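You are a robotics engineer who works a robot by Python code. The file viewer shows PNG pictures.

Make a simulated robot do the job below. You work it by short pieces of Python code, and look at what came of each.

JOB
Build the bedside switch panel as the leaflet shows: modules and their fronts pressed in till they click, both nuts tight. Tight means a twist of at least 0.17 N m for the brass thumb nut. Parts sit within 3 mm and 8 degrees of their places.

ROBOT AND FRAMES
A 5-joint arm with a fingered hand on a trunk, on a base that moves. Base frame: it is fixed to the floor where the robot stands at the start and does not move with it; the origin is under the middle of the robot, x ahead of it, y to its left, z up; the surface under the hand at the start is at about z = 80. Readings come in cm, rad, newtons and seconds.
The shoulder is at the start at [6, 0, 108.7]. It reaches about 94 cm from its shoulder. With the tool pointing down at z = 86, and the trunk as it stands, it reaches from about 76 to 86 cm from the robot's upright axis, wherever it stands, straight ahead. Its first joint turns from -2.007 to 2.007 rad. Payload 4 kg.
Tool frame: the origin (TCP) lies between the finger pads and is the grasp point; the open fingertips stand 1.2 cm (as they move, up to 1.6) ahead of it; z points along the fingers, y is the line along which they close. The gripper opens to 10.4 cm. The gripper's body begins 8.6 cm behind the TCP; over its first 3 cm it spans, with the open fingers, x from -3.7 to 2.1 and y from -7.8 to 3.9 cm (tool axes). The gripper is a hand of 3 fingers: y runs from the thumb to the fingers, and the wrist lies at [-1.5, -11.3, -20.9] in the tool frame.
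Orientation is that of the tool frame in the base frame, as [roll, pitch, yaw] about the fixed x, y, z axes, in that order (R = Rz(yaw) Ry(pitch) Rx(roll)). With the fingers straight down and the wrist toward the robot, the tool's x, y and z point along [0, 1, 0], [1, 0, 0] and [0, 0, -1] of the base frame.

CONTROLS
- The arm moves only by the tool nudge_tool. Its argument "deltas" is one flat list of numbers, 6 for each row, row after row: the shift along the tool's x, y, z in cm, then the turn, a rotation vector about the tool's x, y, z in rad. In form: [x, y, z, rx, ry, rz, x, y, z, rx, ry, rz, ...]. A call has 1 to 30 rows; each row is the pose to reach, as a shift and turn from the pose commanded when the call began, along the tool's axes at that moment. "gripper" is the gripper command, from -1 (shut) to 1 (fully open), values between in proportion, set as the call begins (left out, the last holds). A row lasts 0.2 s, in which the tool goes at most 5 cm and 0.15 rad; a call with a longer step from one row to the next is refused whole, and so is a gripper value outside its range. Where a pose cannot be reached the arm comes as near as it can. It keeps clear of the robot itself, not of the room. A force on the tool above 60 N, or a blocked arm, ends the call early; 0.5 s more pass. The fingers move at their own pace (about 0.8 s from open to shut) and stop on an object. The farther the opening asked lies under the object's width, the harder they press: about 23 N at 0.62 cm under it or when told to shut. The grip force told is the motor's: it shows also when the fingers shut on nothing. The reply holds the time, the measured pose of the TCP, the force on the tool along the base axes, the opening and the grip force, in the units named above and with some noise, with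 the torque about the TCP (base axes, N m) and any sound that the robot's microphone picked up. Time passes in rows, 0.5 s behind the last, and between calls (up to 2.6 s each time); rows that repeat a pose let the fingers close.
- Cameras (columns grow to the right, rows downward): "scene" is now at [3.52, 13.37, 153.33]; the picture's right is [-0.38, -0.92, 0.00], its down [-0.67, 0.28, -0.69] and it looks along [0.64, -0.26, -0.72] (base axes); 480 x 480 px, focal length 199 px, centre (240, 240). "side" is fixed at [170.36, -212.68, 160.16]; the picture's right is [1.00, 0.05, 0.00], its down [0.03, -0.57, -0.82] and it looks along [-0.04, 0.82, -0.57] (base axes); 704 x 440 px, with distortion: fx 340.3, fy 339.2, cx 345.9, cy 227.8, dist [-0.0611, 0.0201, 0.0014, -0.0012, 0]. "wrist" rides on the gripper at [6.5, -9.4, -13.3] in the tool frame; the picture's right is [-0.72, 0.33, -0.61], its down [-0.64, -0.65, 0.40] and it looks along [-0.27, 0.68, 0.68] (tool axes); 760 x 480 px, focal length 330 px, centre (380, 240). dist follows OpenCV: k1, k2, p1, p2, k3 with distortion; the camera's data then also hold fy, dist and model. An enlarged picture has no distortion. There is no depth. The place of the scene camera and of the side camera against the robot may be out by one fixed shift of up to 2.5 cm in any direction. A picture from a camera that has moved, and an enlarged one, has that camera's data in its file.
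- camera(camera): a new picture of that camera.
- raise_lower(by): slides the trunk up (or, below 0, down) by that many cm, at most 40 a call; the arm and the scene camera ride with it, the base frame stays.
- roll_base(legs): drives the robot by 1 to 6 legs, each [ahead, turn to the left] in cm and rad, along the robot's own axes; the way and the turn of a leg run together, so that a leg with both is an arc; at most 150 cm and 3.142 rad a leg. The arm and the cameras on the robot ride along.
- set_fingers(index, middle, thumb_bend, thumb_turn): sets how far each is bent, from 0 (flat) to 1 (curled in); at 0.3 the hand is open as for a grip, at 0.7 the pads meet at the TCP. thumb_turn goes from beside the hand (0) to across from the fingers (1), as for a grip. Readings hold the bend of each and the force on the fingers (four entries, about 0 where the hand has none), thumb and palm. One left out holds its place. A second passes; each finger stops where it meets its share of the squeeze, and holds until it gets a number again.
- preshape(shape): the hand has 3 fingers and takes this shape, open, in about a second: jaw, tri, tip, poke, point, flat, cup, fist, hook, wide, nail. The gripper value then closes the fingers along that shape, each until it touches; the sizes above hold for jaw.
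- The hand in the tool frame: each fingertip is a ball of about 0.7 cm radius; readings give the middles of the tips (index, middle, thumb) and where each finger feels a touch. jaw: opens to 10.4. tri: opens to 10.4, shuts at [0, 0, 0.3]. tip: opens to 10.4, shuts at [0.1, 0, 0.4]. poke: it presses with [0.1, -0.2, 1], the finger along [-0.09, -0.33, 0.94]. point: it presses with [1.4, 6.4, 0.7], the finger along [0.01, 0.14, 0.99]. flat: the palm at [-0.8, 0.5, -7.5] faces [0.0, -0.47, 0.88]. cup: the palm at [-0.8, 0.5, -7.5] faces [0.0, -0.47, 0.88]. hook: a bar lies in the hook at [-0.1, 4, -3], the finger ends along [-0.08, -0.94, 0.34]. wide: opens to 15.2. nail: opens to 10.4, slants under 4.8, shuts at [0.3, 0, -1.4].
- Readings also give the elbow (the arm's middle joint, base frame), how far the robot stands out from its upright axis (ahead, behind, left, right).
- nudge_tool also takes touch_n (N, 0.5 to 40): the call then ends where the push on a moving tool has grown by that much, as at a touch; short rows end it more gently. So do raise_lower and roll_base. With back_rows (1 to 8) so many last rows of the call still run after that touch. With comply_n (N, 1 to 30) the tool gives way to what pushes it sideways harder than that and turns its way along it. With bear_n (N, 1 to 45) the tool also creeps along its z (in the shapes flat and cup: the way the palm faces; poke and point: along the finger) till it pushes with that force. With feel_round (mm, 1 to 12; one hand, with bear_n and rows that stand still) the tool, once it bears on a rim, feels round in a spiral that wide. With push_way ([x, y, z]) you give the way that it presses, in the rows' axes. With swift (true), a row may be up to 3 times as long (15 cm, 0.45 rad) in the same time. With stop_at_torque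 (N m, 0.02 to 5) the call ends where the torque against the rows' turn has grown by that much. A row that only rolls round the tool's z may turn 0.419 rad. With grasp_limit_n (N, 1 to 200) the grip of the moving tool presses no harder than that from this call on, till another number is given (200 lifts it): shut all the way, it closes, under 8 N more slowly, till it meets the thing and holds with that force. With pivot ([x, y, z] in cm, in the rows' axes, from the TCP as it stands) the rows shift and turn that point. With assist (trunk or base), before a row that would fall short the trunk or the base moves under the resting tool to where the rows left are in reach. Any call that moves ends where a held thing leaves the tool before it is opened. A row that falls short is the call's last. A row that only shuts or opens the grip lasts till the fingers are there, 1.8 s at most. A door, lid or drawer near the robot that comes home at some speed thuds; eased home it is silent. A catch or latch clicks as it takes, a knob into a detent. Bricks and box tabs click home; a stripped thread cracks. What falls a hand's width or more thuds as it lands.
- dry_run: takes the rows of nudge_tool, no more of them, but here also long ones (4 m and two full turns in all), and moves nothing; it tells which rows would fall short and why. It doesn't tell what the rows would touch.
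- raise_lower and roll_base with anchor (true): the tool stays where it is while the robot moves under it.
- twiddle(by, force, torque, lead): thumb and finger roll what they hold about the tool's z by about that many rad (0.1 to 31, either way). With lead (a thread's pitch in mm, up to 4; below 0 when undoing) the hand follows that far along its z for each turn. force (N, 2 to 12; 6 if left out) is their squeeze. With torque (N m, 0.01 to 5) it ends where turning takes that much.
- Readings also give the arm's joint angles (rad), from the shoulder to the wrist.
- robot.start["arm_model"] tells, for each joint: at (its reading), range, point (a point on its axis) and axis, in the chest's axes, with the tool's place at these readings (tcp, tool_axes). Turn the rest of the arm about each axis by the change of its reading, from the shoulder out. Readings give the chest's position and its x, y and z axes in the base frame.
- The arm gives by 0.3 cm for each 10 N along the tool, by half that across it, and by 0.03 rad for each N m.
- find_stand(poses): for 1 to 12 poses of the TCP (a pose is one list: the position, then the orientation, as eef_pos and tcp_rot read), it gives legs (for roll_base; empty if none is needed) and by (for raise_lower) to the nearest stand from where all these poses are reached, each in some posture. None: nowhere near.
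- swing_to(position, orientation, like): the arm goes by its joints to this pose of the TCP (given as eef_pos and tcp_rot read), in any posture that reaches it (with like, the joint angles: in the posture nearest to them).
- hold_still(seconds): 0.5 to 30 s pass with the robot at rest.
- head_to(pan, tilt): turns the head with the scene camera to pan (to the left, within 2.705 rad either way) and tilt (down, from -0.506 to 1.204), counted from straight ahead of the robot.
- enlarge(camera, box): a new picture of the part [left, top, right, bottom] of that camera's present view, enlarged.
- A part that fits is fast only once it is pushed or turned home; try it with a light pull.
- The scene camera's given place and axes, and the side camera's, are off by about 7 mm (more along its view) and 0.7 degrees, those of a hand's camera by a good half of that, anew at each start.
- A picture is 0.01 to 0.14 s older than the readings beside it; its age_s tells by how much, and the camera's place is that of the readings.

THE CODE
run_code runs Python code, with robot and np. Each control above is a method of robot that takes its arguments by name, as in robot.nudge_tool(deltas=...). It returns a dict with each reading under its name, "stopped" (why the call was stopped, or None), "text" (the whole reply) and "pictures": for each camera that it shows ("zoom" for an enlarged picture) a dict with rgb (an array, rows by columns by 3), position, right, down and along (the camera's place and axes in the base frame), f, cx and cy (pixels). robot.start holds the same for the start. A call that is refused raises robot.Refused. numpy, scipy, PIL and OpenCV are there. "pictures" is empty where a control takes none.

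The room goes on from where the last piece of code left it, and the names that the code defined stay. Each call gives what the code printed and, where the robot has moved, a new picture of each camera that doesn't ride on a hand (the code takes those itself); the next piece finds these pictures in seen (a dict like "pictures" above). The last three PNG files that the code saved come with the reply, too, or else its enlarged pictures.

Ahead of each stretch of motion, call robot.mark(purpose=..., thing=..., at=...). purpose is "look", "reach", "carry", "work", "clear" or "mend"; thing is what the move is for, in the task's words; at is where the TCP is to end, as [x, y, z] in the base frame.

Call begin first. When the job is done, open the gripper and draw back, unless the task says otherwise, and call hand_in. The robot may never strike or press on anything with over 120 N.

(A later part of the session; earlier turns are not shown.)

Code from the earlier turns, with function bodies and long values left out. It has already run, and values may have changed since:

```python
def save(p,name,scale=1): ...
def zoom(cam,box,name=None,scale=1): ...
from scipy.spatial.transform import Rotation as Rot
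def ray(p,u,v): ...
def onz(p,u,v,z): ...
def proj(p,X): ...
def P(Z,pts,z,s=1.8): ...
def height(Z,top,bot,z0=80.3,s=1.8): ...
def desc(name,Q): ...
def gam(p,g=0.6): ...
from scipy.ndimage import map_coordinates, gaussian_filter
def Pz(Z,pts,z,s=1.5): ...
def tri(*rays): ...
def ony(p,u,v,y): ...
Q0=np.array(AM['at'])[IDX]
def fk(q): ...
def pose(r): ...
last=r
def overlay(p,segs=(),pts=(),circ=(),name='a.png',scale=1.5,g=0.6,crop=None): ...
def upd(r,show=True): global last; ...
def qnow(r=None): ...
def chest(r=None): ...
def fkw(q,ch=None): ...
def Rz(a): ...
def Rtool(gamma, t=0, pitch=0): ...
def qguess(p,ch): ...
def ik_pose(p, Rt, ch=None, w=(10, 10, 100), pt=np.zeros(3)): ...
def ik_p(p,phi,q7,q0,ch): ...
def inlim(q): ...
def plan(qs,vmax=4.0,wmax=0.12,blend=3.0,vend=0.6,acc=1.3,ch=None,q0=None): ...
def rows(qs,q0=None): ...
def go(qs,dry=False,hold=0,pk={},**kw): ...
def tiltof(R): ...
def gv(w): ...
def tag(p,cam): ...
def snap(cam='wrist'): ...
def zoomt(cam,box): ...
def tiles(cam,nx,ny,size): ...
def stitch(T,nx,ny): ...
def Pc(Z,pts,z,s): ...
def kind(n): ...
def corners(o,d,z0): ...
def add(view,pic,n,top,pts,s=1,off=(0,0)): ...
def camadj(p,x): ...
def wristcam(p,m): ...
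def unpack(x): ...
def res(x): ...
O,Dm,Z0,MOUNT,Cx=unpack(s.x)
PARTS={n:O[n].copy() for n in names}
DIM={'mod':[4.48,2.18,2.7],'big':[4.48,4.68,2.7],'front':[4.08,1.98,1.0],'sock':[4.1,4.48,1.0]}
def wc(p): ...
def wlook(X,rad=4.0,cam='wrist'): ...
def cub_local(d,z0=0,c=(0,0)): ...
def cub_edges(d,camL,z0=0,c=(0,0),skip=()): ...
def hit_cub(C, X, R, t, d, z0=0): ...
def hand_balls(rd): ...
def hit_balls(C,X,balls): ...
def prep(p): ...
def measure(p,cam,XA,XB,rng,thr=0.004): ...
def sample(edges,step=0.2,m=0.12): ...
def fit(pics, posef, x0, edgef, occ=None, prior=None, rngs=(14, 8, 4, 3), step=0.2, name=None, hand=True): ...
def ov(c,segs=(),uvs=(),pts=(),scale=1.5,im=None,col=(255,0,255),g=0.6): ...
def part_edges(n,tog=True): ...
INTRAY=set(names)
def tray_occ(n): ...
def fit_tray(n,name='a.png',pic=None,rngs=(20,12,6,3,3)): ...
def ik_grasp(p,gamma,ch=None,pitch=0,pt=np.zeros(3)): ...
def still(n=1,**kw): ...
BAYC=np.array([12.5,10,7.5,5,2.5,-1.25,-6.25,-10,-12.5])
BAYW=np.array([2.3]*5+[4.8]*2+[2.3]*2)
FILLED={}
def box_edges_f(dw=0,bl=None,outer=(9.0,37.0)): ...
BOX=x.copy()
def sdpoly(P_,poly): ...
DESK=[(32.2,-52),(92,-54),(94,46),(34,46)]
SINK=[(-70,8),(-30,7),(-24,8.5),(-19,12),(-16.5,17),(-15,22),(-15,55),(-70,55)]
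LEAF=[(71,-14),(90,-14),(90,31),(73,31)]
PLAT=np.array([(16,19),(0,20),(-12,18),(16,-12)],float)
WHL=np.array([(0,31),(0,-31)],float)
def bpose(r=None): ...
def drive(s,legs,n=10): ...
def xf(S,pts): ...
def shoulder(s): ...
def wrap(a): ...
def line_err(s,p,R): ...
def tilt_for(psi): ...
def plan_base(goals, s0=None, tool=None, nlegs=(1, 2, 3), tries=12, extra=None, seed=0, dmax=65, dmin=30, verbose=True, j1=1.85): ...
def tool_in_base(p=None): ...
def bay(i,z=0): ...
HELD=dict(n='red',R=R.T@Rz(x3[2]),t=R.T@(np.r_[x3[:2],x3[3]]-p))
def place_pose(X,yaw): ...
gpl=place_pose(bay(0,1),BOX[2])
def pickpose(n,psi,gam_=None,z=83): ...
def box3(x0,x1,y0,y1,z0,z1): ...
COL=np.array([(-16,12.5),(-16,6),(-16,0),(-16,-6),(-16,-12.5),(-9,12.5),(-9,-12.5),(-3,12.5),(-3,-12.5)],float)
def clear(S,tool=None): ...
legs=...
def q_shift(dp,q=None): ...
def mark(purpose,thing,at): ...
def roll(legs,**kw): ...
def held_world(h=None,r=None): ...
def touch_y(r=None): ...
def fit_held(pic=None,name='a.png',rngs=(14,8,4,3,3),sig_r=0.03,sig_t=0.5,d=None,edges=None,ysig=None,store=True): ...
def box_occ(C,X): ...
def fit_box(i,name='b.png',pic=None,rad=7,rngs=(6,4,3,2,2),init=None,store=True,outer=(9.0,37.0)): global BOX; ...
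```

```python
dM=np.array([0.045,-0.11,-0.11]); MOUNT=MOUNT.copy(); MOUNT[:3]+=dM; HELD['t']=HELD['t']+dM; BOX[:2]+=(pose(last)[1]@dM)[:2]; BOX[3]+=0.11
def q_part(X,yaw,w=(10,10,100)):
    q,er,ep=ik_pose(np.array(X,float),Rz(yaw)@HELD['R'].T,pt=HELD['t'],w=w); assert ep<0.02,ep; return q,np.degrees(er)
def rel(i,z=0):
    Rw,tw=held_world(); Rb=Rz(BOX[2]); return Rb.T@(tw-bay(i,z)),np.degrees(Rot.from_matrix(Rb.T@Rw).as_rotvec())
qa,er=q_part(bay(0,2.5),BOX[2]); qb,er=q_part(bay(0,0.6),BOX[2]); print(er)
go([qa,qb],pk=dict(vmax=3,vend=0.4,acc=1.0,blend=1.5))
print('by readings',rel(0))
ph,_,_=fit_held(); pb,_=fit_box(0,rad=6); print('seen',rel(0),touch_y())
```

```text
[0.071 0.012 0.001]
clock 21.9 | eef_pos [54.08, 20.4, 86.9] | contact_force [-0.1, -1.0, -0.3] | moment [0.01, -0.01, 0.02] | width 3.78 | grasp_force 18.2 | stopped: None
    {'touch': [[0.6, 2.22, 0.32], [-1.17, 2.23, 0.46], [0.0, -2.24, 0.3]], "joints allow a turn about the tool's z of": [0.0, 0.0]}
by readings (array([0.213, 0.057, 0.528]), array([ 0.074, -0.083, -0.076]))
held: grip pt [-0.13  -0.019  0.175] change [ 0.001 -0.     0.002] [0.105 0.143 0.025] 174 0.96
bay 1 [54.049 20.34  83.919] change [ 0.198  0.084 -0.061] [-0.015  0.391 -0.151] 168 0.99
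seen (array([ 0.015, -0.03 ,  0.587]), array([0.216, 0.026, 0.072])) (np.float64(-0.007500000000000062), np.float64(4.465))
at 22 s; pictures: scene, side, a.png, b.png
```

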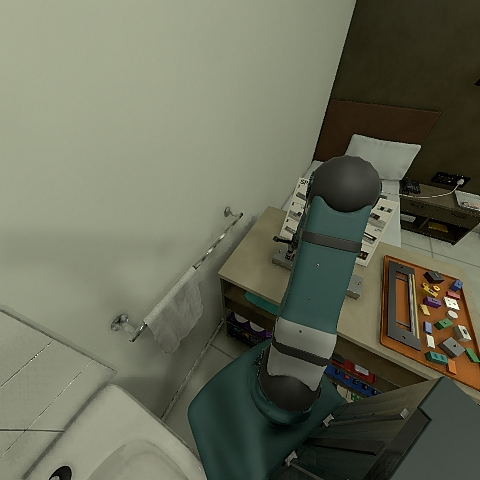

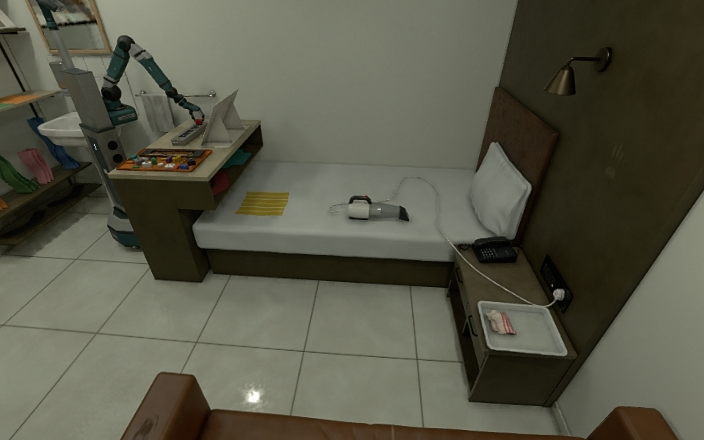

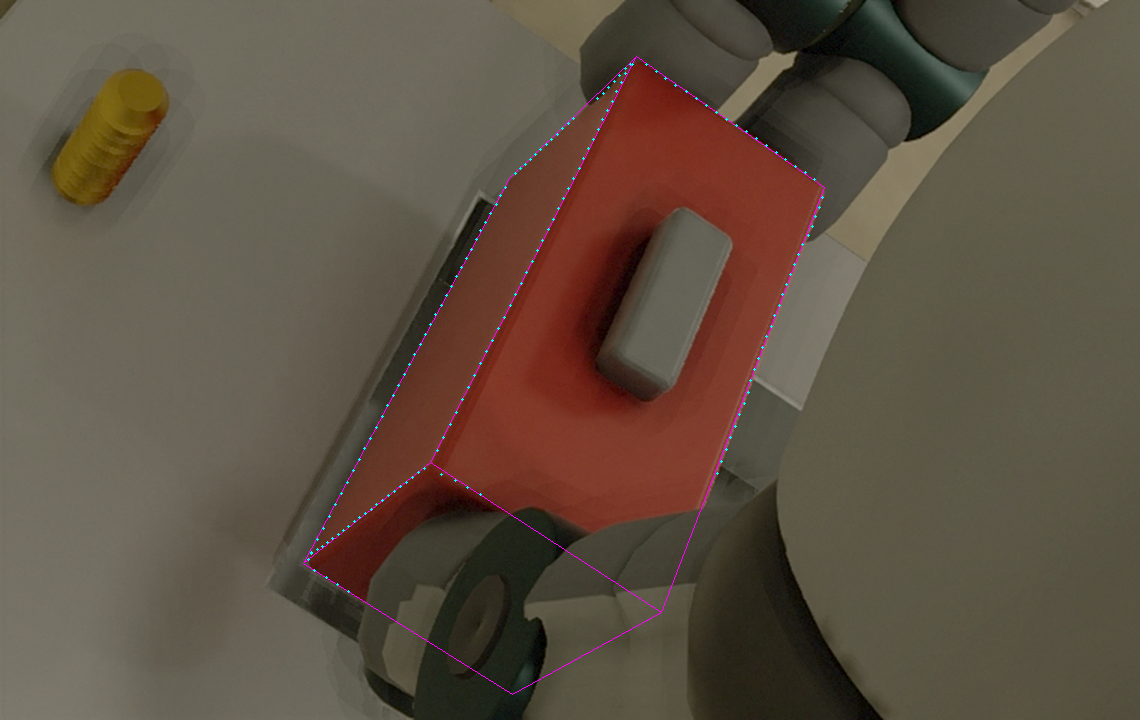

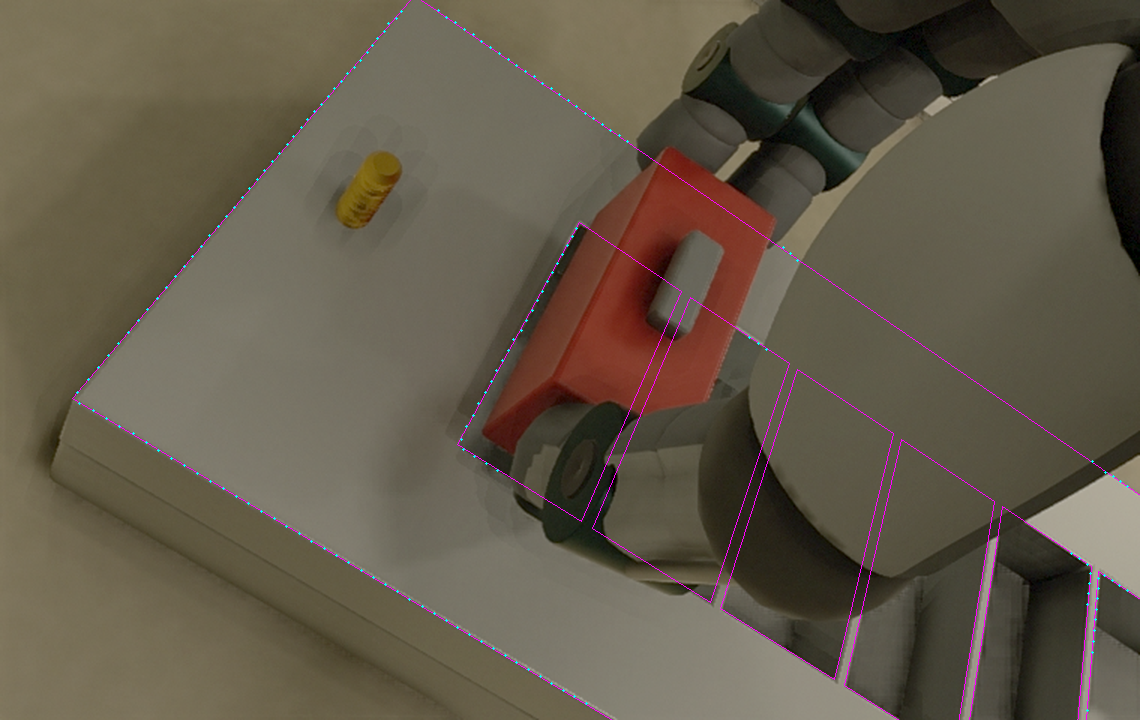

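```python
mark('work','red module',bay(0,1.4))
d,_=rel(0); corr=-(Rz(BOX[2])@np.array([d[0],d[1],0]))
go([q_shift(corr*0.7+[0,0,-0.3]),q_shift(corr*0.7+[0,0,-1.5])],touch_n=4,pk=dict(vmax=0.3,vend=0.2,acc=0.3,blend=0.1))
print(rel(0),last['finger forces'])
pz=wlook(bay(0,0.5),4); save(gam(pz),'a.png',1.5)
```

```text
clock 23.4 | eef_pos [54.02, 20.32, 85.58] | contact_force [-0.3, 0.1, 2.1] | moment [0.03, 0.01, 0.02] | width 3.78 | grasp_force 18.7 | stopped: None
    {'touch': [[0.63, 2.26, 0.4], [-1.14, 2.31, 0.46], [0.0, -2.28, 0.28]], "joints allow a turn about the tool's z of": [0.0, 0.0]}
(array([-0.041, -0.113, -0.733]), array([0.216, 0.026, 0.072])) [11.5, 6.0, 0.0, 0.1, 17.5, 0.1]
at 23 s; pictures: scene, side, a.png
```

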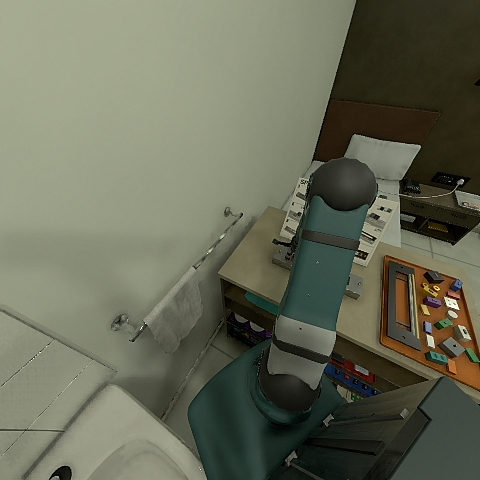

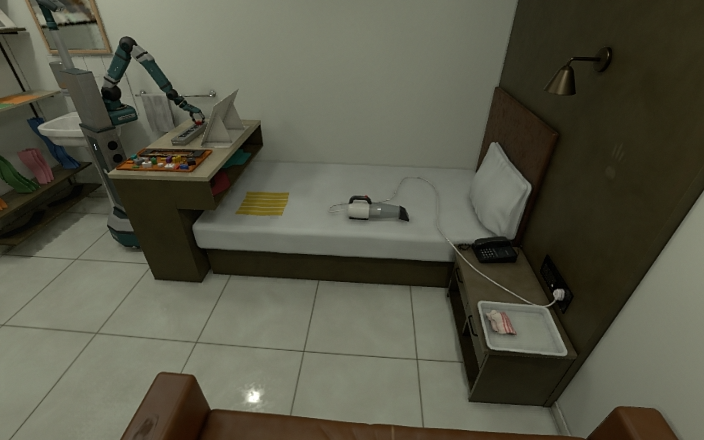

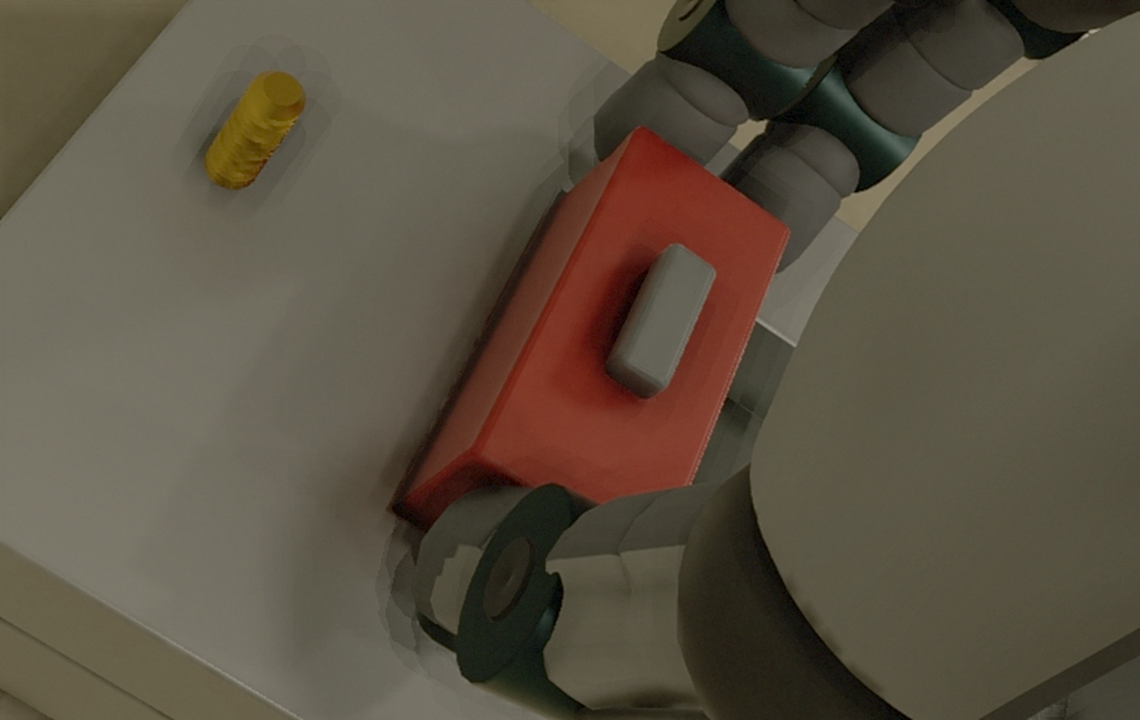

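```python
def q_up(p,ch=None):
    ch=ch or chest(); q,e=ik_p(np.array(p,float),Q0[1]+Q0[2]+Q0[3],0.0,qguess(p,ch),ch); assert e<0.02; return q
def press_pose(X,yaw,half):
    # upright hand; the two fingers' middle lands on the part's long axis
    q=q_up(X); R=fkw(q)[1]; n=Rz(yaw)[:,1]; off=R@np.array([-0.24,half,0]); return q_up(np.array(X)-n*(off@n)*0.8)
qp=press_pose(bay(0,3.55),BOX[2],1.5)
go([q_shift([0,0,0.8]),qp],gripper=gv(5.6),pk=dict(vmax=1.0,vend=0.5,acc=0.3,blend=0.4))
HELD_red=HELD; HELD=None
def fit_seated(n,i,z,name='a.png',pic=None,d=None,rngs=(20,12,6,3,3),zs=1.0,skip=(4,5,6,7,8,9,10,11),xys=0.03):
    # top face of a part that sits in bay i, its top about z above the box's top
    d=d or DIM[kind(n)]; pic=pic or wlook(bay(i,z),3.5)
    x,info=fit([(pic,wc(pic))],lambda x:(Rz(BOX[2]+x[3]),bay(i,z)+Rz(BOX[2])@x[:3]),np.zeros(4),lambda c:cub_edges(d,c,z0=-d[2],skip=skip),prior=lambda x:np.r_[x[:2]/xys,x[2]/zs,x[3]/0.02],rngs=rngs,name=name,step=0.12)
    print(n,'top above box %.2f'%(z+x[2]),'offset',x[:2],'yaw %.1f'%np.degrees(x[3]),info['n'],info['inl']); return x
pb,_=fit_box(0,rad=6)
pz=wlook(bay(0,0.8),4); save(gam(pz),'a.png',1.5)
```

```text
clock 24.9 | eef_pos [54.11, 20.12, 87.33] | contact_force [0.4, 0.5, -0.1] | moment [0.02, -0.02, 0.0] | width 5.58 | grasp_force 0.0 | stopped: None
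    {"joints allow a turn about the tool's z of": [0.0, 0.0]}
bay 1 [54.086 20.411 83.996] change [0.038 0.072 0.078] [1.035 0.01  0.904] 193 0.95
at 25 s; pictures: scene, side, b.png, a.png
```

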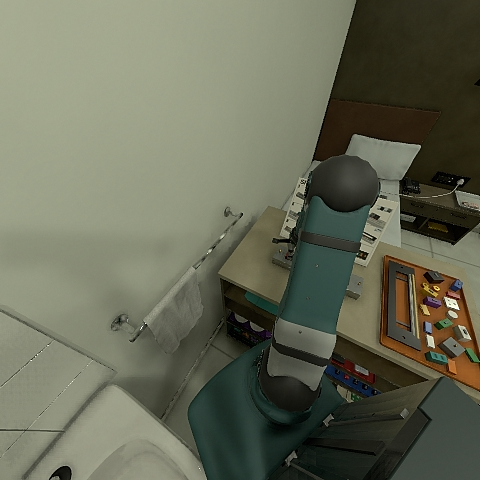

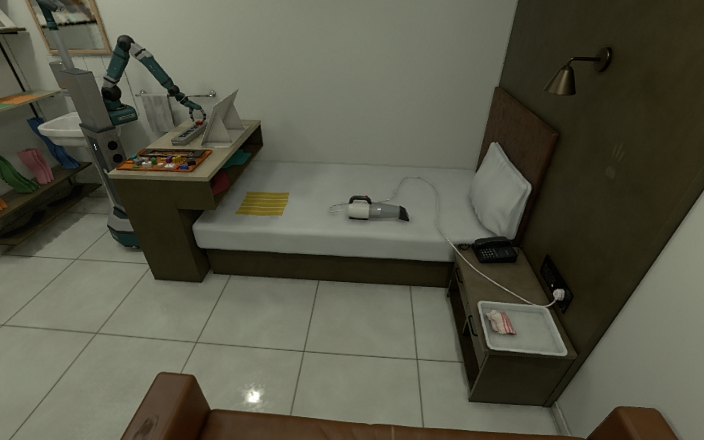

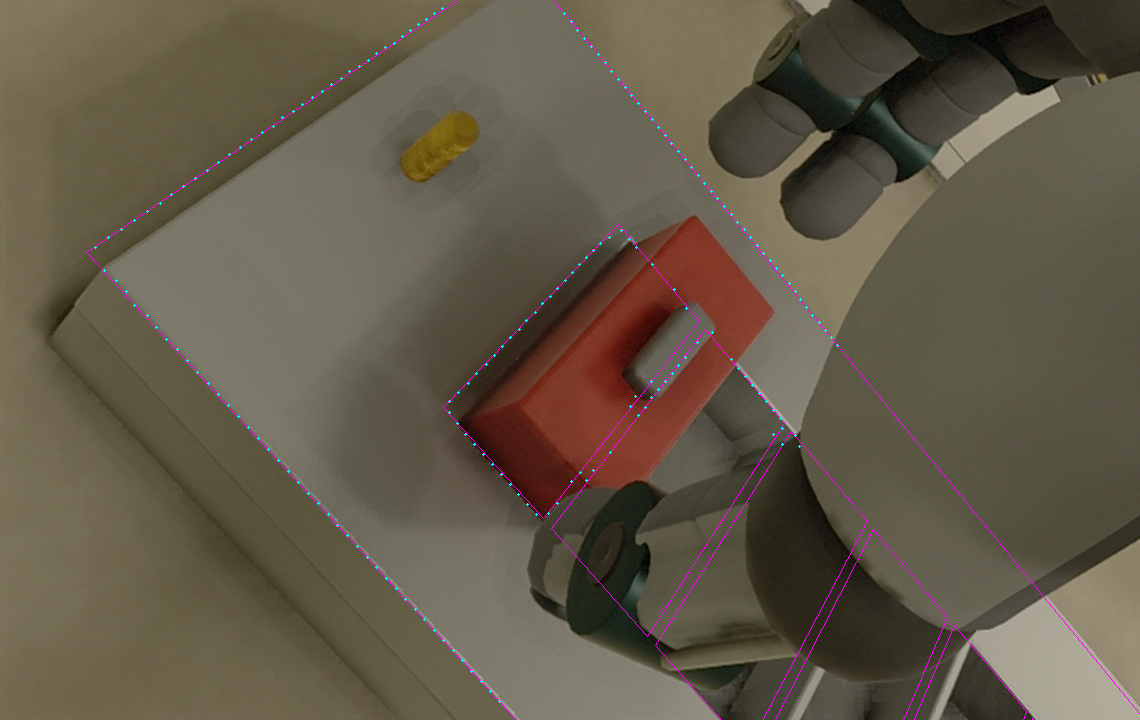

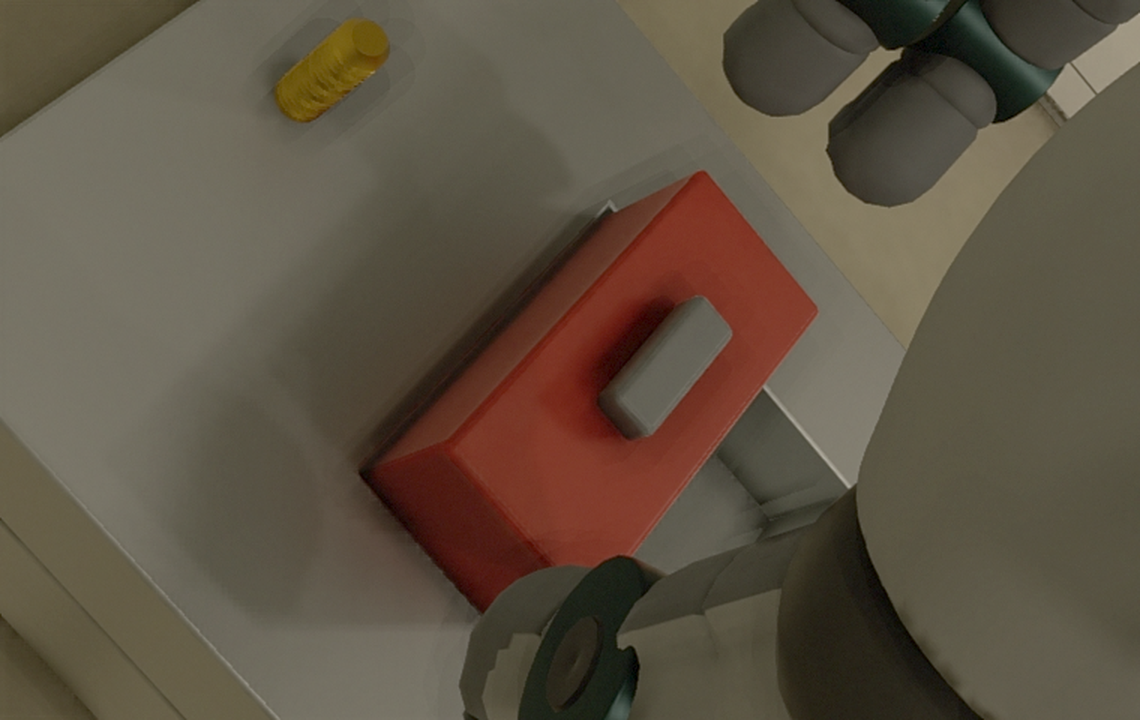

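```python
def coarse(pic,cam,XA,XB,shifts):
    g=prep(pic); gy,gx=np.gradient(g,axis=(0,1)); a=proj(cam,XA); t=proj(cam,XB)-a; t/=np.linalg.norm(t,axis=1)[:,None]; n=np.c_[-t[:,1],t[:,0]]
    gx=gaussian_filter(gx,(1,1,0)); gy=gaussian_filter(gy,(1,1,0)); H,W=g.shape[:2]; sc=[]
    for s in shifts:
        uv=np.round(proj(cam,XA+s)-.5).astype(int); ok=(uv[:,0]>1)&(uv[:,1]>1)&(uv[:,0]<W-2)&(uv[:,1]<H-2); u,v=uv[ok].T
        m=np.linalg.norm(gx[v,u]*n[ok,0:1]+gy[v,u]*n[ok,1:2],axis=1); sc.append(np.minimum(m,0.03).sum())
    return shifts[int(np.argmax(sc))]
def grid(r,step=0.03):
    a=np.arange(-r,r+1e-6,step); return np.array([[x,y,0] for x in a for y in a])
BOXH=[]
def fit_box(i,name='b.png',pic=None,rad=7,rngs=(6,4,3,2,2),store=True,outer=(9.0,37.0),r=0.45,edges=None,keepyaw=False):
    global BOX
    pic=pic or wlook(bay(i),rad); c=bay(i); cam=wc(pic); ef=edges or box_edges_f(outer=outer)
    off=np.array([0,BAYC[i],0]); R0=Rz(BOX[2])
    def posef(x): R=Rot.from_rotvec(x[3:6]).as_matrix()@R0; return R,c+x[:3]-R@off
    R,t=posef(np.zeros(6)); A,B=sample(ef(R.T@(cam['position']-t))); XA,XB=A@R.T+t,B@R.T+t
    ok=~box_occ(cam['position'],XA)&~hit_balls(cam['position'],XA,hand_balls(pic['read']))
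    s=coarse(pic,cam,XA[ok],XB[ok],grid(r))
    x,info=fit([(pic,cam)],posef,np.r_[s,0,0,0],ef,occ=box_occ,prior=lambda x:np.repeat(np.r_[x[3:5]/0.002,x[2]/0.2,x[5]/0.01],4),rngs=rngs,name=name)
    print('bay',i+1,c+x[:3],'change',x[:3],np.degrees(x[3:]),info['n'],info['inl'],'yaw %.2f'%np.degrees(BOX[2]+x[5]))
    if store:
        BOXH.append(BOX.copy()); yaw=BOX[2]+(0 if keepyaw else x[5]); t=c+x[:3]-Rz(yaw)@off; BOX=np.array([t[0],t[1],yaw,t[2]])
    return pic,x
BOX=np.array([53.33,7.69,np.radians(-2.8),83.97]); FILLED[0]=('red',1.8)
pb,_=fit_box(0,pic=pb)
x=fit_seated('red',0,1.6,pic=pz,rngs=(30,20,12,6,3,3))
```

```text
bay 1 [54.074 20.113 83.995] change [ 0.133 -0.063  0.025] [ 0.004 -0.007  0.184] 147 1.0 yaw -2.62
red top above box 2.12 offset [-0.204 -0.013] yaw -0.4 100 0.95
at 25 s; pictures: b.png, a.png
```

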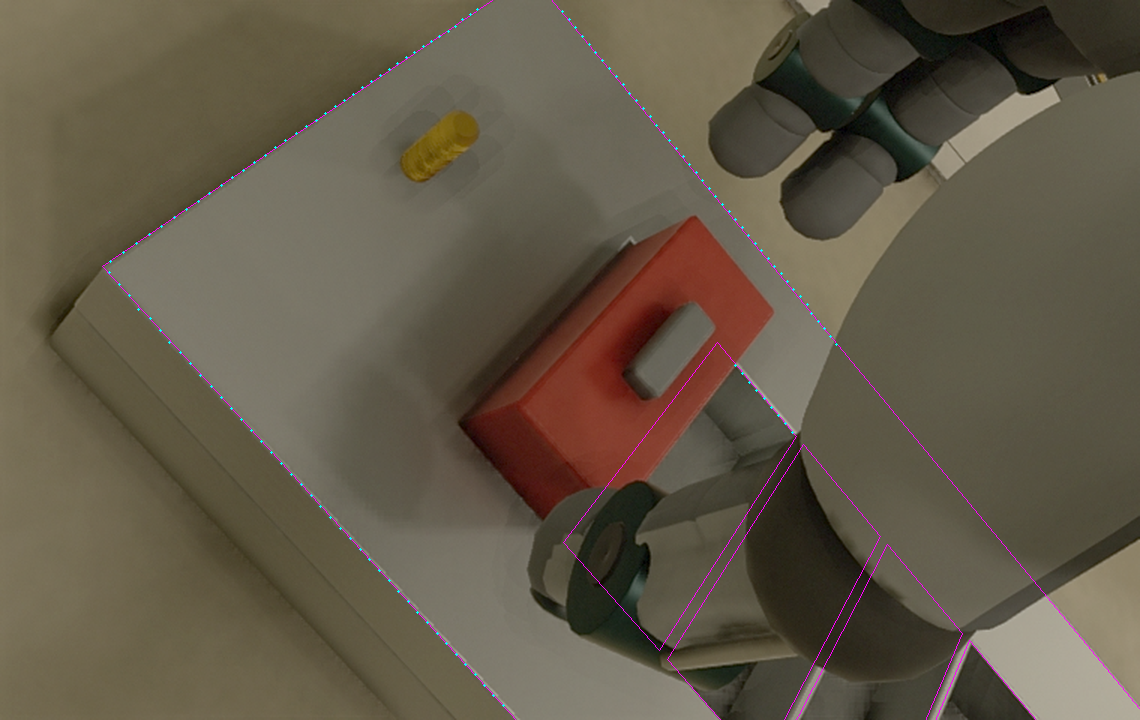

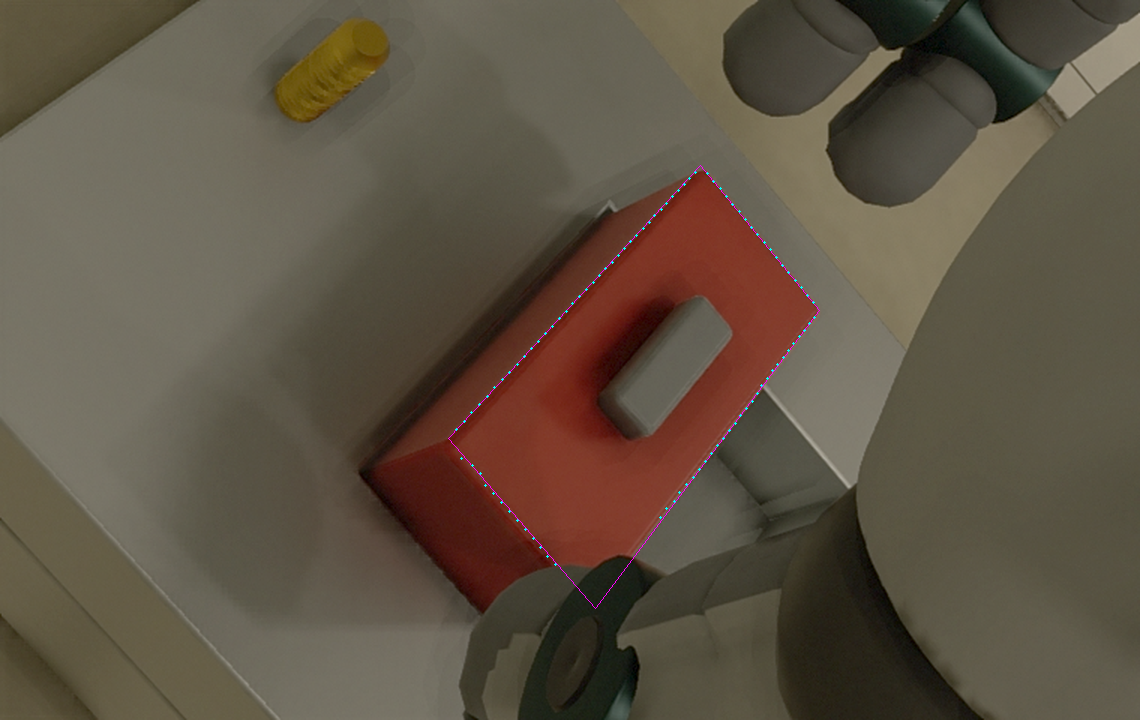

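```python
def fit_seated(n,i,z,name='a.png',pic=None,d=None,rngs=(20,12,6,3,3),skip=(4,5,6,7,8,9,10,11),zr=0.5):
    d=d or DIM[kind(n)]; pic=pic or wlook(bay(i,z),3.5); cam=wc(pic); Rb=Rz(BOX[2]); ef=lambda c:cub_edges(d,c,z0=-d[2],skip=skip)
    A,B=sample(ef(Rb.T@(cam['position']-bay(i,z))),0.12); XA,XB=A@Rb.T+bay(i,z),B@Rb.T+bay(i,z); ok=~hit_balls(cam['position'],XA,hand_balls(pic['read']))
    z+=coarse(pic,cam,XA[ok],XB[ok],np.array([[0,0,v] for v in np.arange(-zr,zr,0.02)]))[2]
    lat=np.cross(bay(i,z)-cam['position'],[0,0,1]); lat/=np.linalg.norm(lat)
    x,info=fit([(pic,cam)],lambda x:(Rz(BOX[2]+x[2]),bay(i,z+x[0])+lat*x[1]),np.zeros(3),ef,rngs=(8,5,3,3),name=name,step=0.12)
    print(n,'top above box %.2f'%(z+x[0]),'side offset %.2f'%x[1],'yaw %.1f'%np.degrees(x[2]),info['n'],info['inl']); return z+x[0]
h=fit_seated('red',0,1.9,pic=pz,name=None)
p,R=pose(last); print('tip bottom above box',p[2]-1.15-BOX[3])
mark('work','red module',bay(0,2.0))
path=[qnow()]*2+plan([q_shift([0,0,-1.9])],vmax=0.25,vend=0.2,acc=0.25)
r=upd(robot.nudge_tool(deltas=rows(path),gripper=gv(1.6),touch_n=20)); print(r['text'])
pb,_=fit_box(0,keepyaw=True); h=fit_seated('red',0,1.1,zr=0.7)
```

```text
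red top above box 2.29 side offset -0.02 yaw -0.4 84 0.65
tip bottom above box 2.1854806553922685
clock 28.0 | eef_pos [53.8, 20.19, 86.04] | contact_force [-6.1, -3.0, 16.8] | moment [-0.03, 0.35, 0.04] | width 1.65 | grasp_force 0.0 | stopped: None
    {'touch': [None, None, [0.31, -1.71, 1.11]], "joints allow a turn about the tool's z of": [0.0, 0.0], 'heard': 'snap'}
clock: 28.0
eef_pos: [53.8, 20.19, 86.04]
tcp_rot: [-3.14, -0.002, 1.752]
contact_force: [-6.1, -3.0, 16.8]
moment: [-0.03, 0.35, 0.04]
width: 1.65
grasp_force: 0.0
shape: jaw
bend: [0.68, 0.67, 0.64, 1.0]
finger forces: [0.0, 0.0, 0.0, 0.1, 17.1, 0.0]
fingertips: [[0.63, 1.14, 0.27], [-1.06, 1.19, 0.35], [-0.09, -1.4, 0.21]]
touch: [-, -, [0.31, -1.71, 1.11]]
joint angles: [0.838, 0.51, 0.0, 2.142, 0.0, -0.152, 0.002]
elbow: [23.69, 13.16, 136.4]
joints allow a turn about the tool's z of: [0.0, 0.0]
trunk travel left (down, up): [-60.0, 39.0]
robot x, y, heading: [0.61, 4.44, 1.023]
stands out: [45.4, 28.6, 32.6, 42.1]
chest position: [0.65, 4.35, 108.7]
chest axes: [[0.5227, 0.8525, 0.0013], [-0.8525, 0.5227, -0.0012], [-0.0018, -0.0005, 1.0]]
head pan, tilt: [-0.55, 0.799]
heard: snap
bay 1 [53.931 20.207 83.849] change [-0.143  0.094 -0.146] [ 0.019  0.011 -0.179] 154 0.99 yaw -2.79
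red top above box 0.99 side offset 0.01 yaw -0.0 42 0.98
at 28 s; pictures: scene, side, b.png, a.png
```

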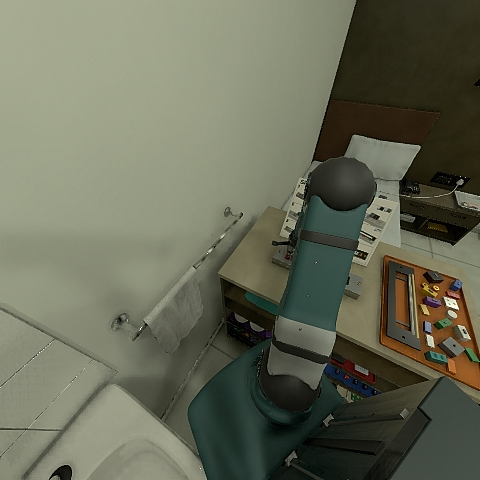

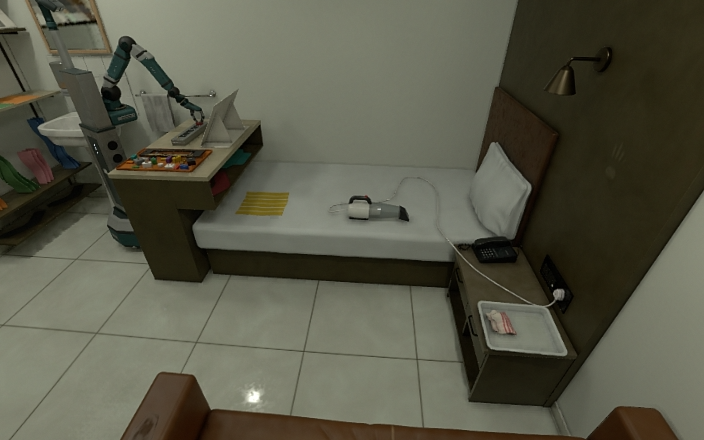

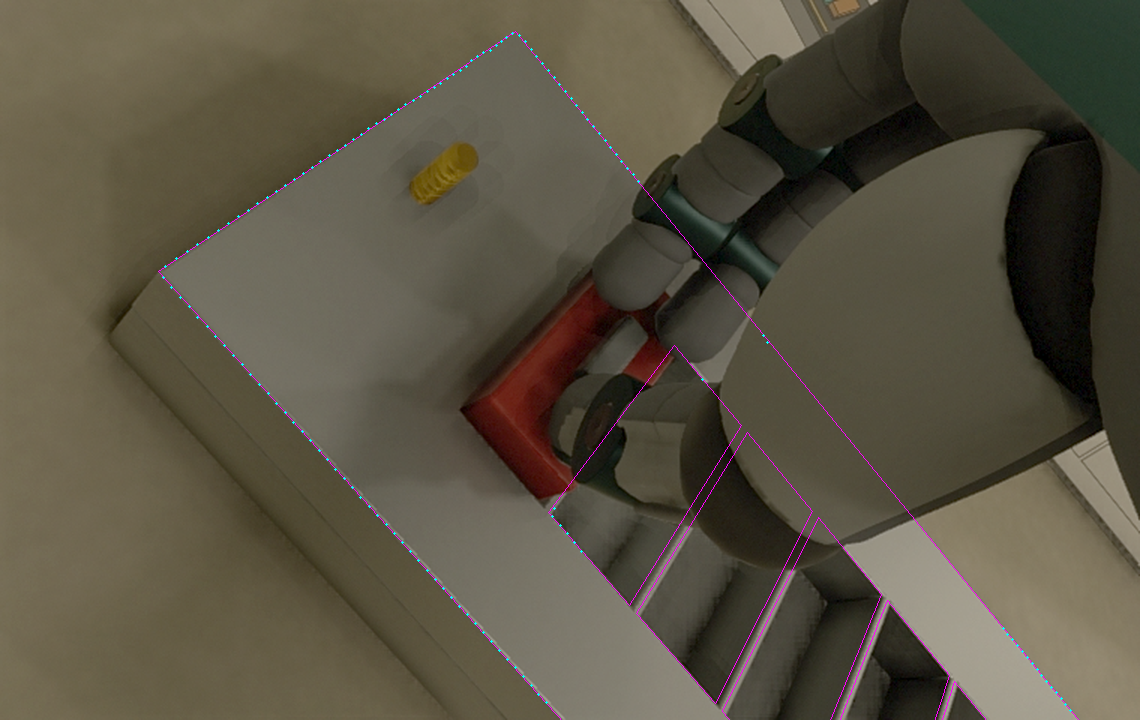

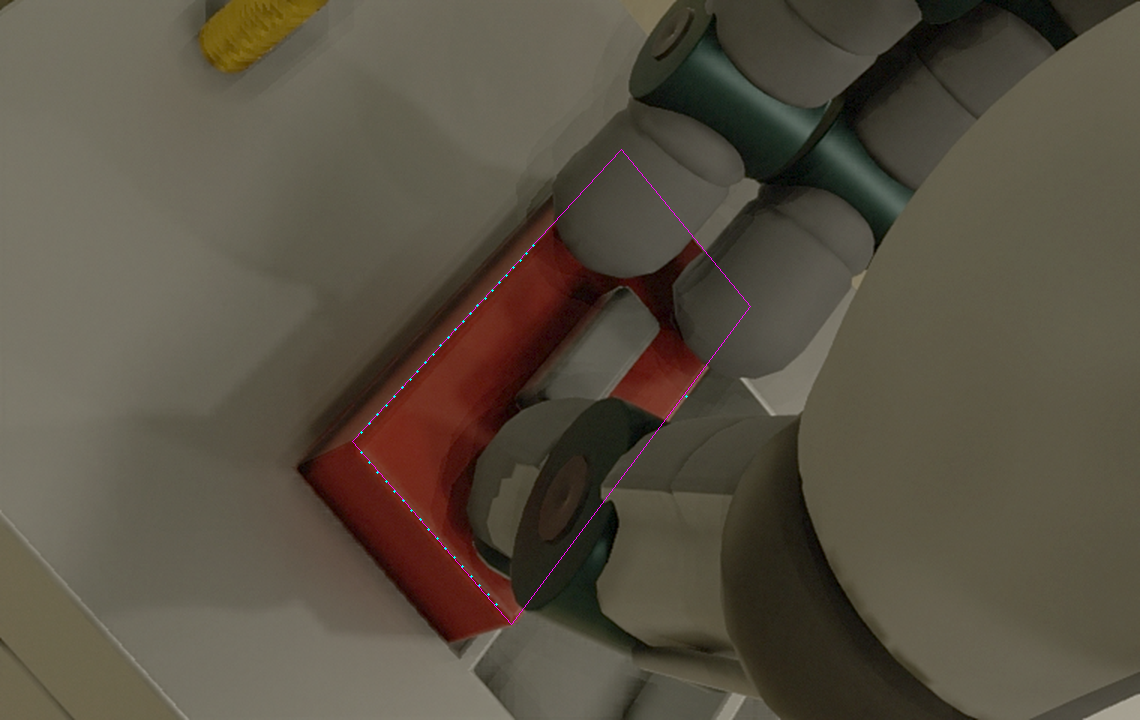

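```python
FILLED[0]=('red',1.0); BOX=np.array([53.33,7.69,np.radians(-2.75),83.97]); Z0=80.4
PTJ=np.array([-0.22,-0.05,0.36]); GD=0.45
def gpt(n,dz=0): return np.r_[PARTS[n][:2],Z0+DIM[kind(n)][2]-GD+dz]
def gam_for(n):
    # the part's axis, in the sense that points away from the shoulder
    v=PARTS[n][:2]-shoulder(bpose()); az=np.arctan2(v[1],v[0]); return az+wrap(2*(PARTS[n][2]-az))/2
def reach(n,w,rise=3.5,hov=4.0,via=(),pt=None,gamma=None):
    pt=PTJ if pt is None else pt; g=gam_for(n) if gamma is None else gamma
    q,e=ik_grasp(gpt(n,hov),g,pt=pt); assert e<0.02 and inlim(q),(e,q); print('tilt %.1f'%tiltof(fkw(q)[1]),q)
    qs=([q_shift([0,0,rise])] if rise else [])+list(via)+[q]
    return go(qs,gripper=gv(w),pk=dict(vmax=4.6,blend=4))
def fit_tray(n,name='a.png',pic=None,rngs=(10,6,3,3),store=True,r=0.4,zs=0.03):
    p=pic or wlook(np.r_[PARTS[n][:2],Z0+DIM[kind(n)][2]/2],3.5); cam=wc(p); ef=part_edges(n); occ=tray_occ(n)
    R,t=Rz(PARTS[n][2]),np.r_[PARTS[n][:2],Z0]; A,B=sample(ef(R.T@(cam['position']-t)),0.12); XA,XB=A@R.T+t,B@R.T+t
    ok=~occ(cam['position'],XA)&~hit_balls(cam['position'],XA,hand_balls(p['read'])); s=coarse(p,cam,XA[ok],XB[ok],grid(r))
    x,info=fit([(p,cam)],lambda x:(Rz(x[2]),np.array([x[0],x[1],x[3]])),np.r_[PARTS[n][:2]+s[:2],PARTS[n][2],Z0],ef,occ=occ,prior=lambda x:np.repeat((x[3]-Z0)/(zs*5),25),name=name,rngs=rngs,step=0.12)
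    print(n,'xy',x[:2],'yaw %.1f'%np.degrees(x[2]),'z0 %.2f'%x[3],'was',PARTS[n][:2],'%.1f'%np.degrees(PARTS[n][2]),info['n'],info['inl'])
    if store: PARTS[n]=x[:3].copy()
    return x,p
mark('reach','green module',gpt('green',0.35))
go([q_shift([0,0,1.2])],pk=dict(vend=1.2)) if False else None
reach('green',6.0,rise=4.5)
x,_=fit_tray('green',zs=0.1)
```

```text
tilt -0.8 [ 1.834  0.824  1.483  0.189 -0.026]
clock 31.9 | eef_pos [51.48, -38.61, 86.51] | contact_force [0.5, -0.3, 0.9] | moment [-0.02, -0.01, 0.01] | width 6.1 | grasp_force 0.0 | stopped: None
    {"joints allow a turn about the tool's z of": [0.0, 0.0]}
green xy [ 50.974 -38.688] yaw -45.4 z0 80.46 was [ 51.121 -38.764] -45.4 214 0.84
at 32 s; pictures: scene, side, a.png
```

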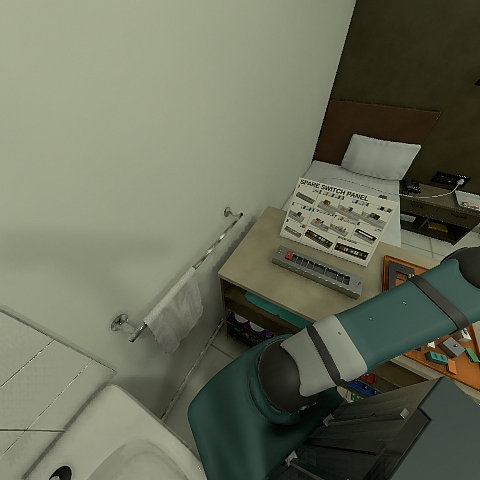

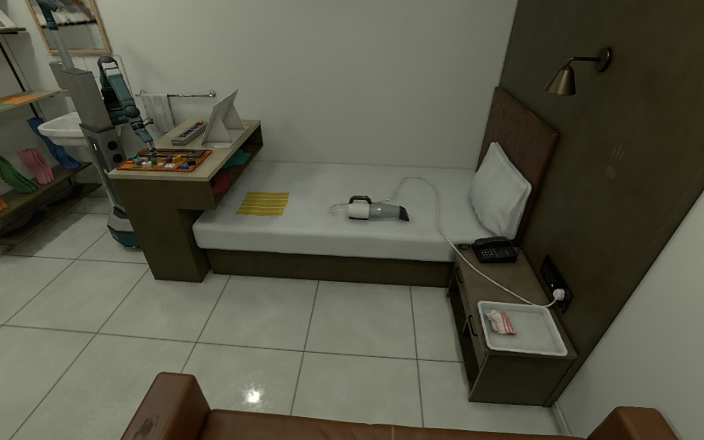

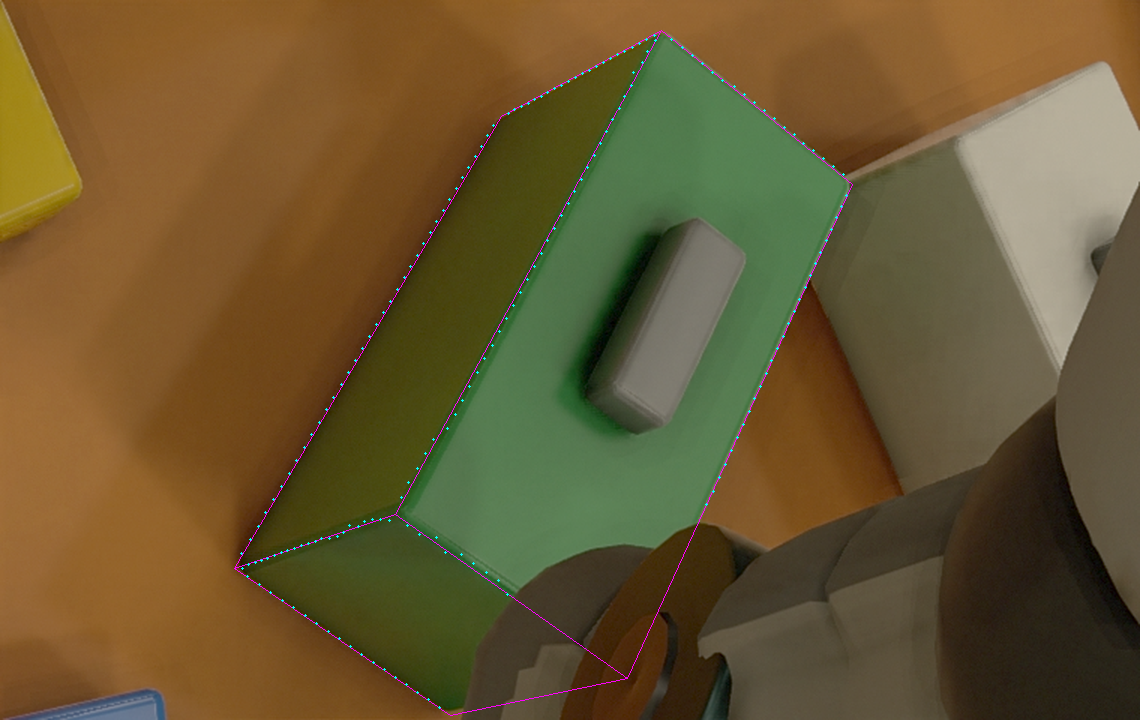

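```python
RIMZ=81.7
TRAY=np.array([(33.3,-47.4),(78.5,-49.2),(79.6,-20.6),(34.4,-18.8)])
def tips_at(w): h=w/2+0.72; return np.array([[0.64,h,0.36],[-1.13,h,0.42],[0,-h-0.1,0.3]])
ROUND={'knob':[57.55,-42.95,1.55,1.5],'nutA':[67.9,-35.3,1.3,1.2],'nutB':[68.3,-39.2,1.3,1.2]}
def clearance(q,w,n,tips=None,rad=0.75,show=True):
    p,R=fkw(q); T=(tips_at(w) if tips is None else tips)@R.T+p; out=[]
    for i,X in enumerate(T):
        best=(9,None)
        for k in INTRAY:
            if k==n or k not in PARTS: continue
            d=np.array(DIM[kind(k)]); l=Rz(-PARTS[k][2])@(X-np.r_[PARTS[k][:2],Z0]); e=np.r_[np.maximum(np.abs(l[:2])-d[:2]/2,0),max(l[2]-0.15-d[2],0)]
            best=min(best,(np.linalg.norm(e)-rad,k))
        for k,(x_,y_,r_,h_) in ROUND.items():
            if k!=n: best=min(best,(np.hypot(max(np.hypot(X[0]-x_,X[1]-y_)-r_,0),max(X[2]-0.15-Z0-h_,0))-rad,k))
        best=min(best,(np.hypot(max(abs(sdpoly(X[None,:2],TRAY)[0])-0.15,0),max(X[2]-0.15-RIMZ,0))-rad,'rim'))
        out.append((round(float(best[0]),2),best[1]))
    if show: print('w',w,out)
    return out
xw,_=fit_tray('white',name='b.png')
for w in (5.2,5.6,6.0,6.6,7.2):
    q,_=ik_grasp(gpt('green'),gam_for('green'),pt=PTJ); clearance(q,w,'green')
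```

```text
white xy [-102.195  -75.881] yaw 12.0 z0 80.40 was [ 50.147 -43.877] 11.9 25 1.0
w 5.2 [(2.12, 'knob'), (2.75, 'knob'), (0.77, 'blueF')]
w 5.6 [(1.93, 'knob'), (2.59, 'knob'), (0.69, 'blueF')]
w 6.0 [(1.74, 'knob'), (2.42, 'knob'), (0.62, 'blueF')]
w 6.6 [(1.46, 'knob'), (2.18, 'knob'), (0.52, 'blueF')]
w 7.2 [(1.18, 'knob'), (1.94, 'knob'), (0.45, 'blueF')]
at 32 s; pictures: b.png
```

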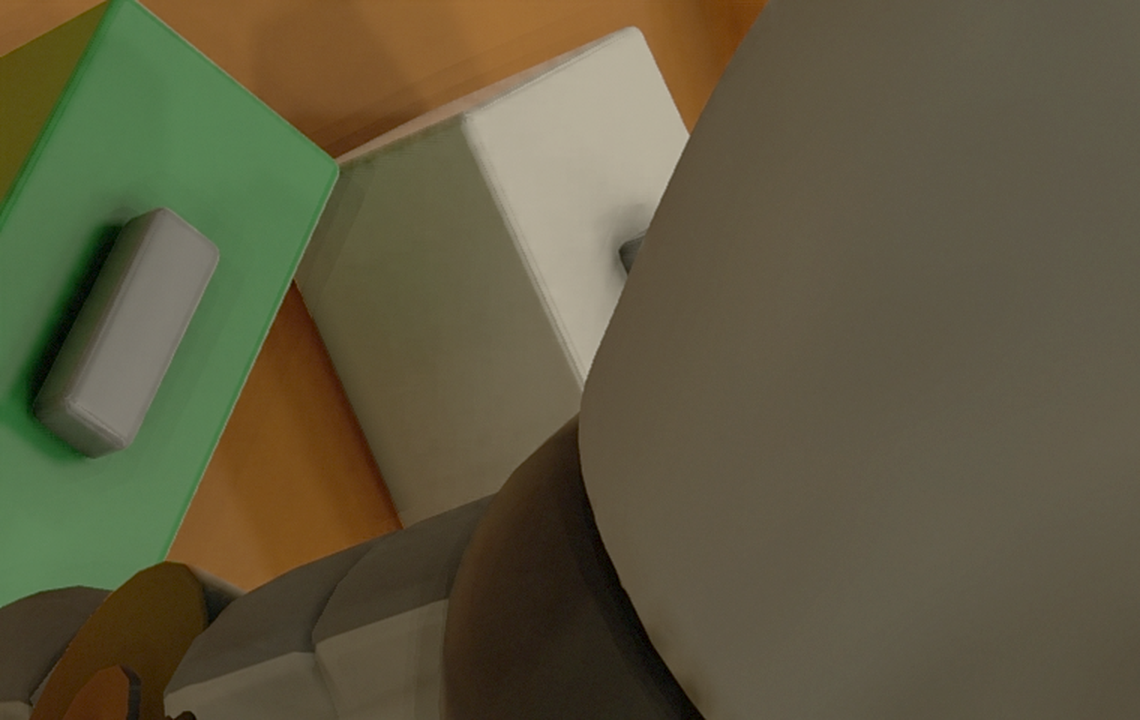

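```python
PARTS['white']=O['white'].copy()
pw=_ if isinstance(_,dict) else None
pw=wlook(np.r_[PARTS['white'][:2],Z0+1.35],3.5)
cw=Pc(wc(pw),[(465,117),(641,26)],80.46+2.7,1.5); print(cw,corners(PARTS['white'],DIM['mod'],Z0)[:4])
PARTS['white'][:2]+=(cw[0]-corners(PARTS['white'],DIM['mod'],Z0)[0])[:2]
for w in (5.0,5.3,5.6,6.0,6.6,7.2):
    q,_e=ik_grasp(gpt('green'),gam_for('green'),pt=PTJ); clearance(q,w,'green')
def fit_tray(n,name='a.png',pic=None,rngs=(10,6,3,3),store=True,r=0.4,zs=0.05):
    p=pic or wlook(np.r_[PARTS[n][:2],Z0+DIM[kind(n)][2]/2],3.5); cam=wc(p); ef=part_edges(n); occ=tray_occ(n)
    R,t=Rz(PARTS[n][2]),np.r_[PARTS[n][:2],Z0]; A,B=sample(ef(R.T@(cam['position']-t)),0.12); XA,XB=A@R.T+t,B@R.T+t
    ok=~occ(cam['position'],XA)&~hit_balls(cam['position'],XA,hand_balls(p['read'])); s=coarse(p,cam,XA[ok],XB[ok],grid(r))
    x,info=fit([(p,cam)],lambda x:(Rz(x[2]),np.array([x[0],x[1],x[3]])),np.r_[PARTS[n][:2]+s[:2],PARTS[n][2],Z0],ef,occ=occ,prior=lambda x:np.r_[np.repeat((x[3]-Z0)/(zs*5),25),(x[:2]-PARTS[n][:2])/1.0],name=name,rngs=rngs,step=0.12)
    print(n,'xy',x[:2],'yaw %.1f'%np.degrees(x[2]),'z0 %.2f'%x[3],'was',PARTS[n][:2],'%.1f'%np.degrees(PARTS[n][2]),info['n'],info['inl'])
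    assert info['n']>70 and np.linalg.norm(x[:2]-PARTS[n][:2])<r+0.4,'bad fit'
    if store: PARTS[n]=x[:3].copy()
    return x,p
```

```text
[[ 51.968 -42.33   83.16 ]
 [ 52.414 -44.45   83.16 ]] [[ 52.114 -42.349  83.1  ]
 [ 47.73  -43.272  83.1  ]
 [ 48.179 -45.405  83.1  ]
 [ 52.563 -44.482  83.1  ]]
w 5.0 [(1.96, 'white'), (0.19, 'white'), (0.82, 'blueF')]
w 5.3 [(1.97, 'white'), (0.2, 'white'), (0.75, 'blueF')]
w 5.6 [(1.93, 'knob'), (0.23, 'white'), (0.69, 'blueF')]
w 6.0 [(1.74, 'knob'), (0.31, 'white'), (0.62, 'blueF')]
w 6.6 [(1.46, 'knob'), (0.46, 'white'), (0.52, 'blueF')]
w 7.2 [(1.18, 'knob'), (0.63, 'white'), (0.45, 'blueF')]
at 32 s; pictures: 152_zoom.png
```

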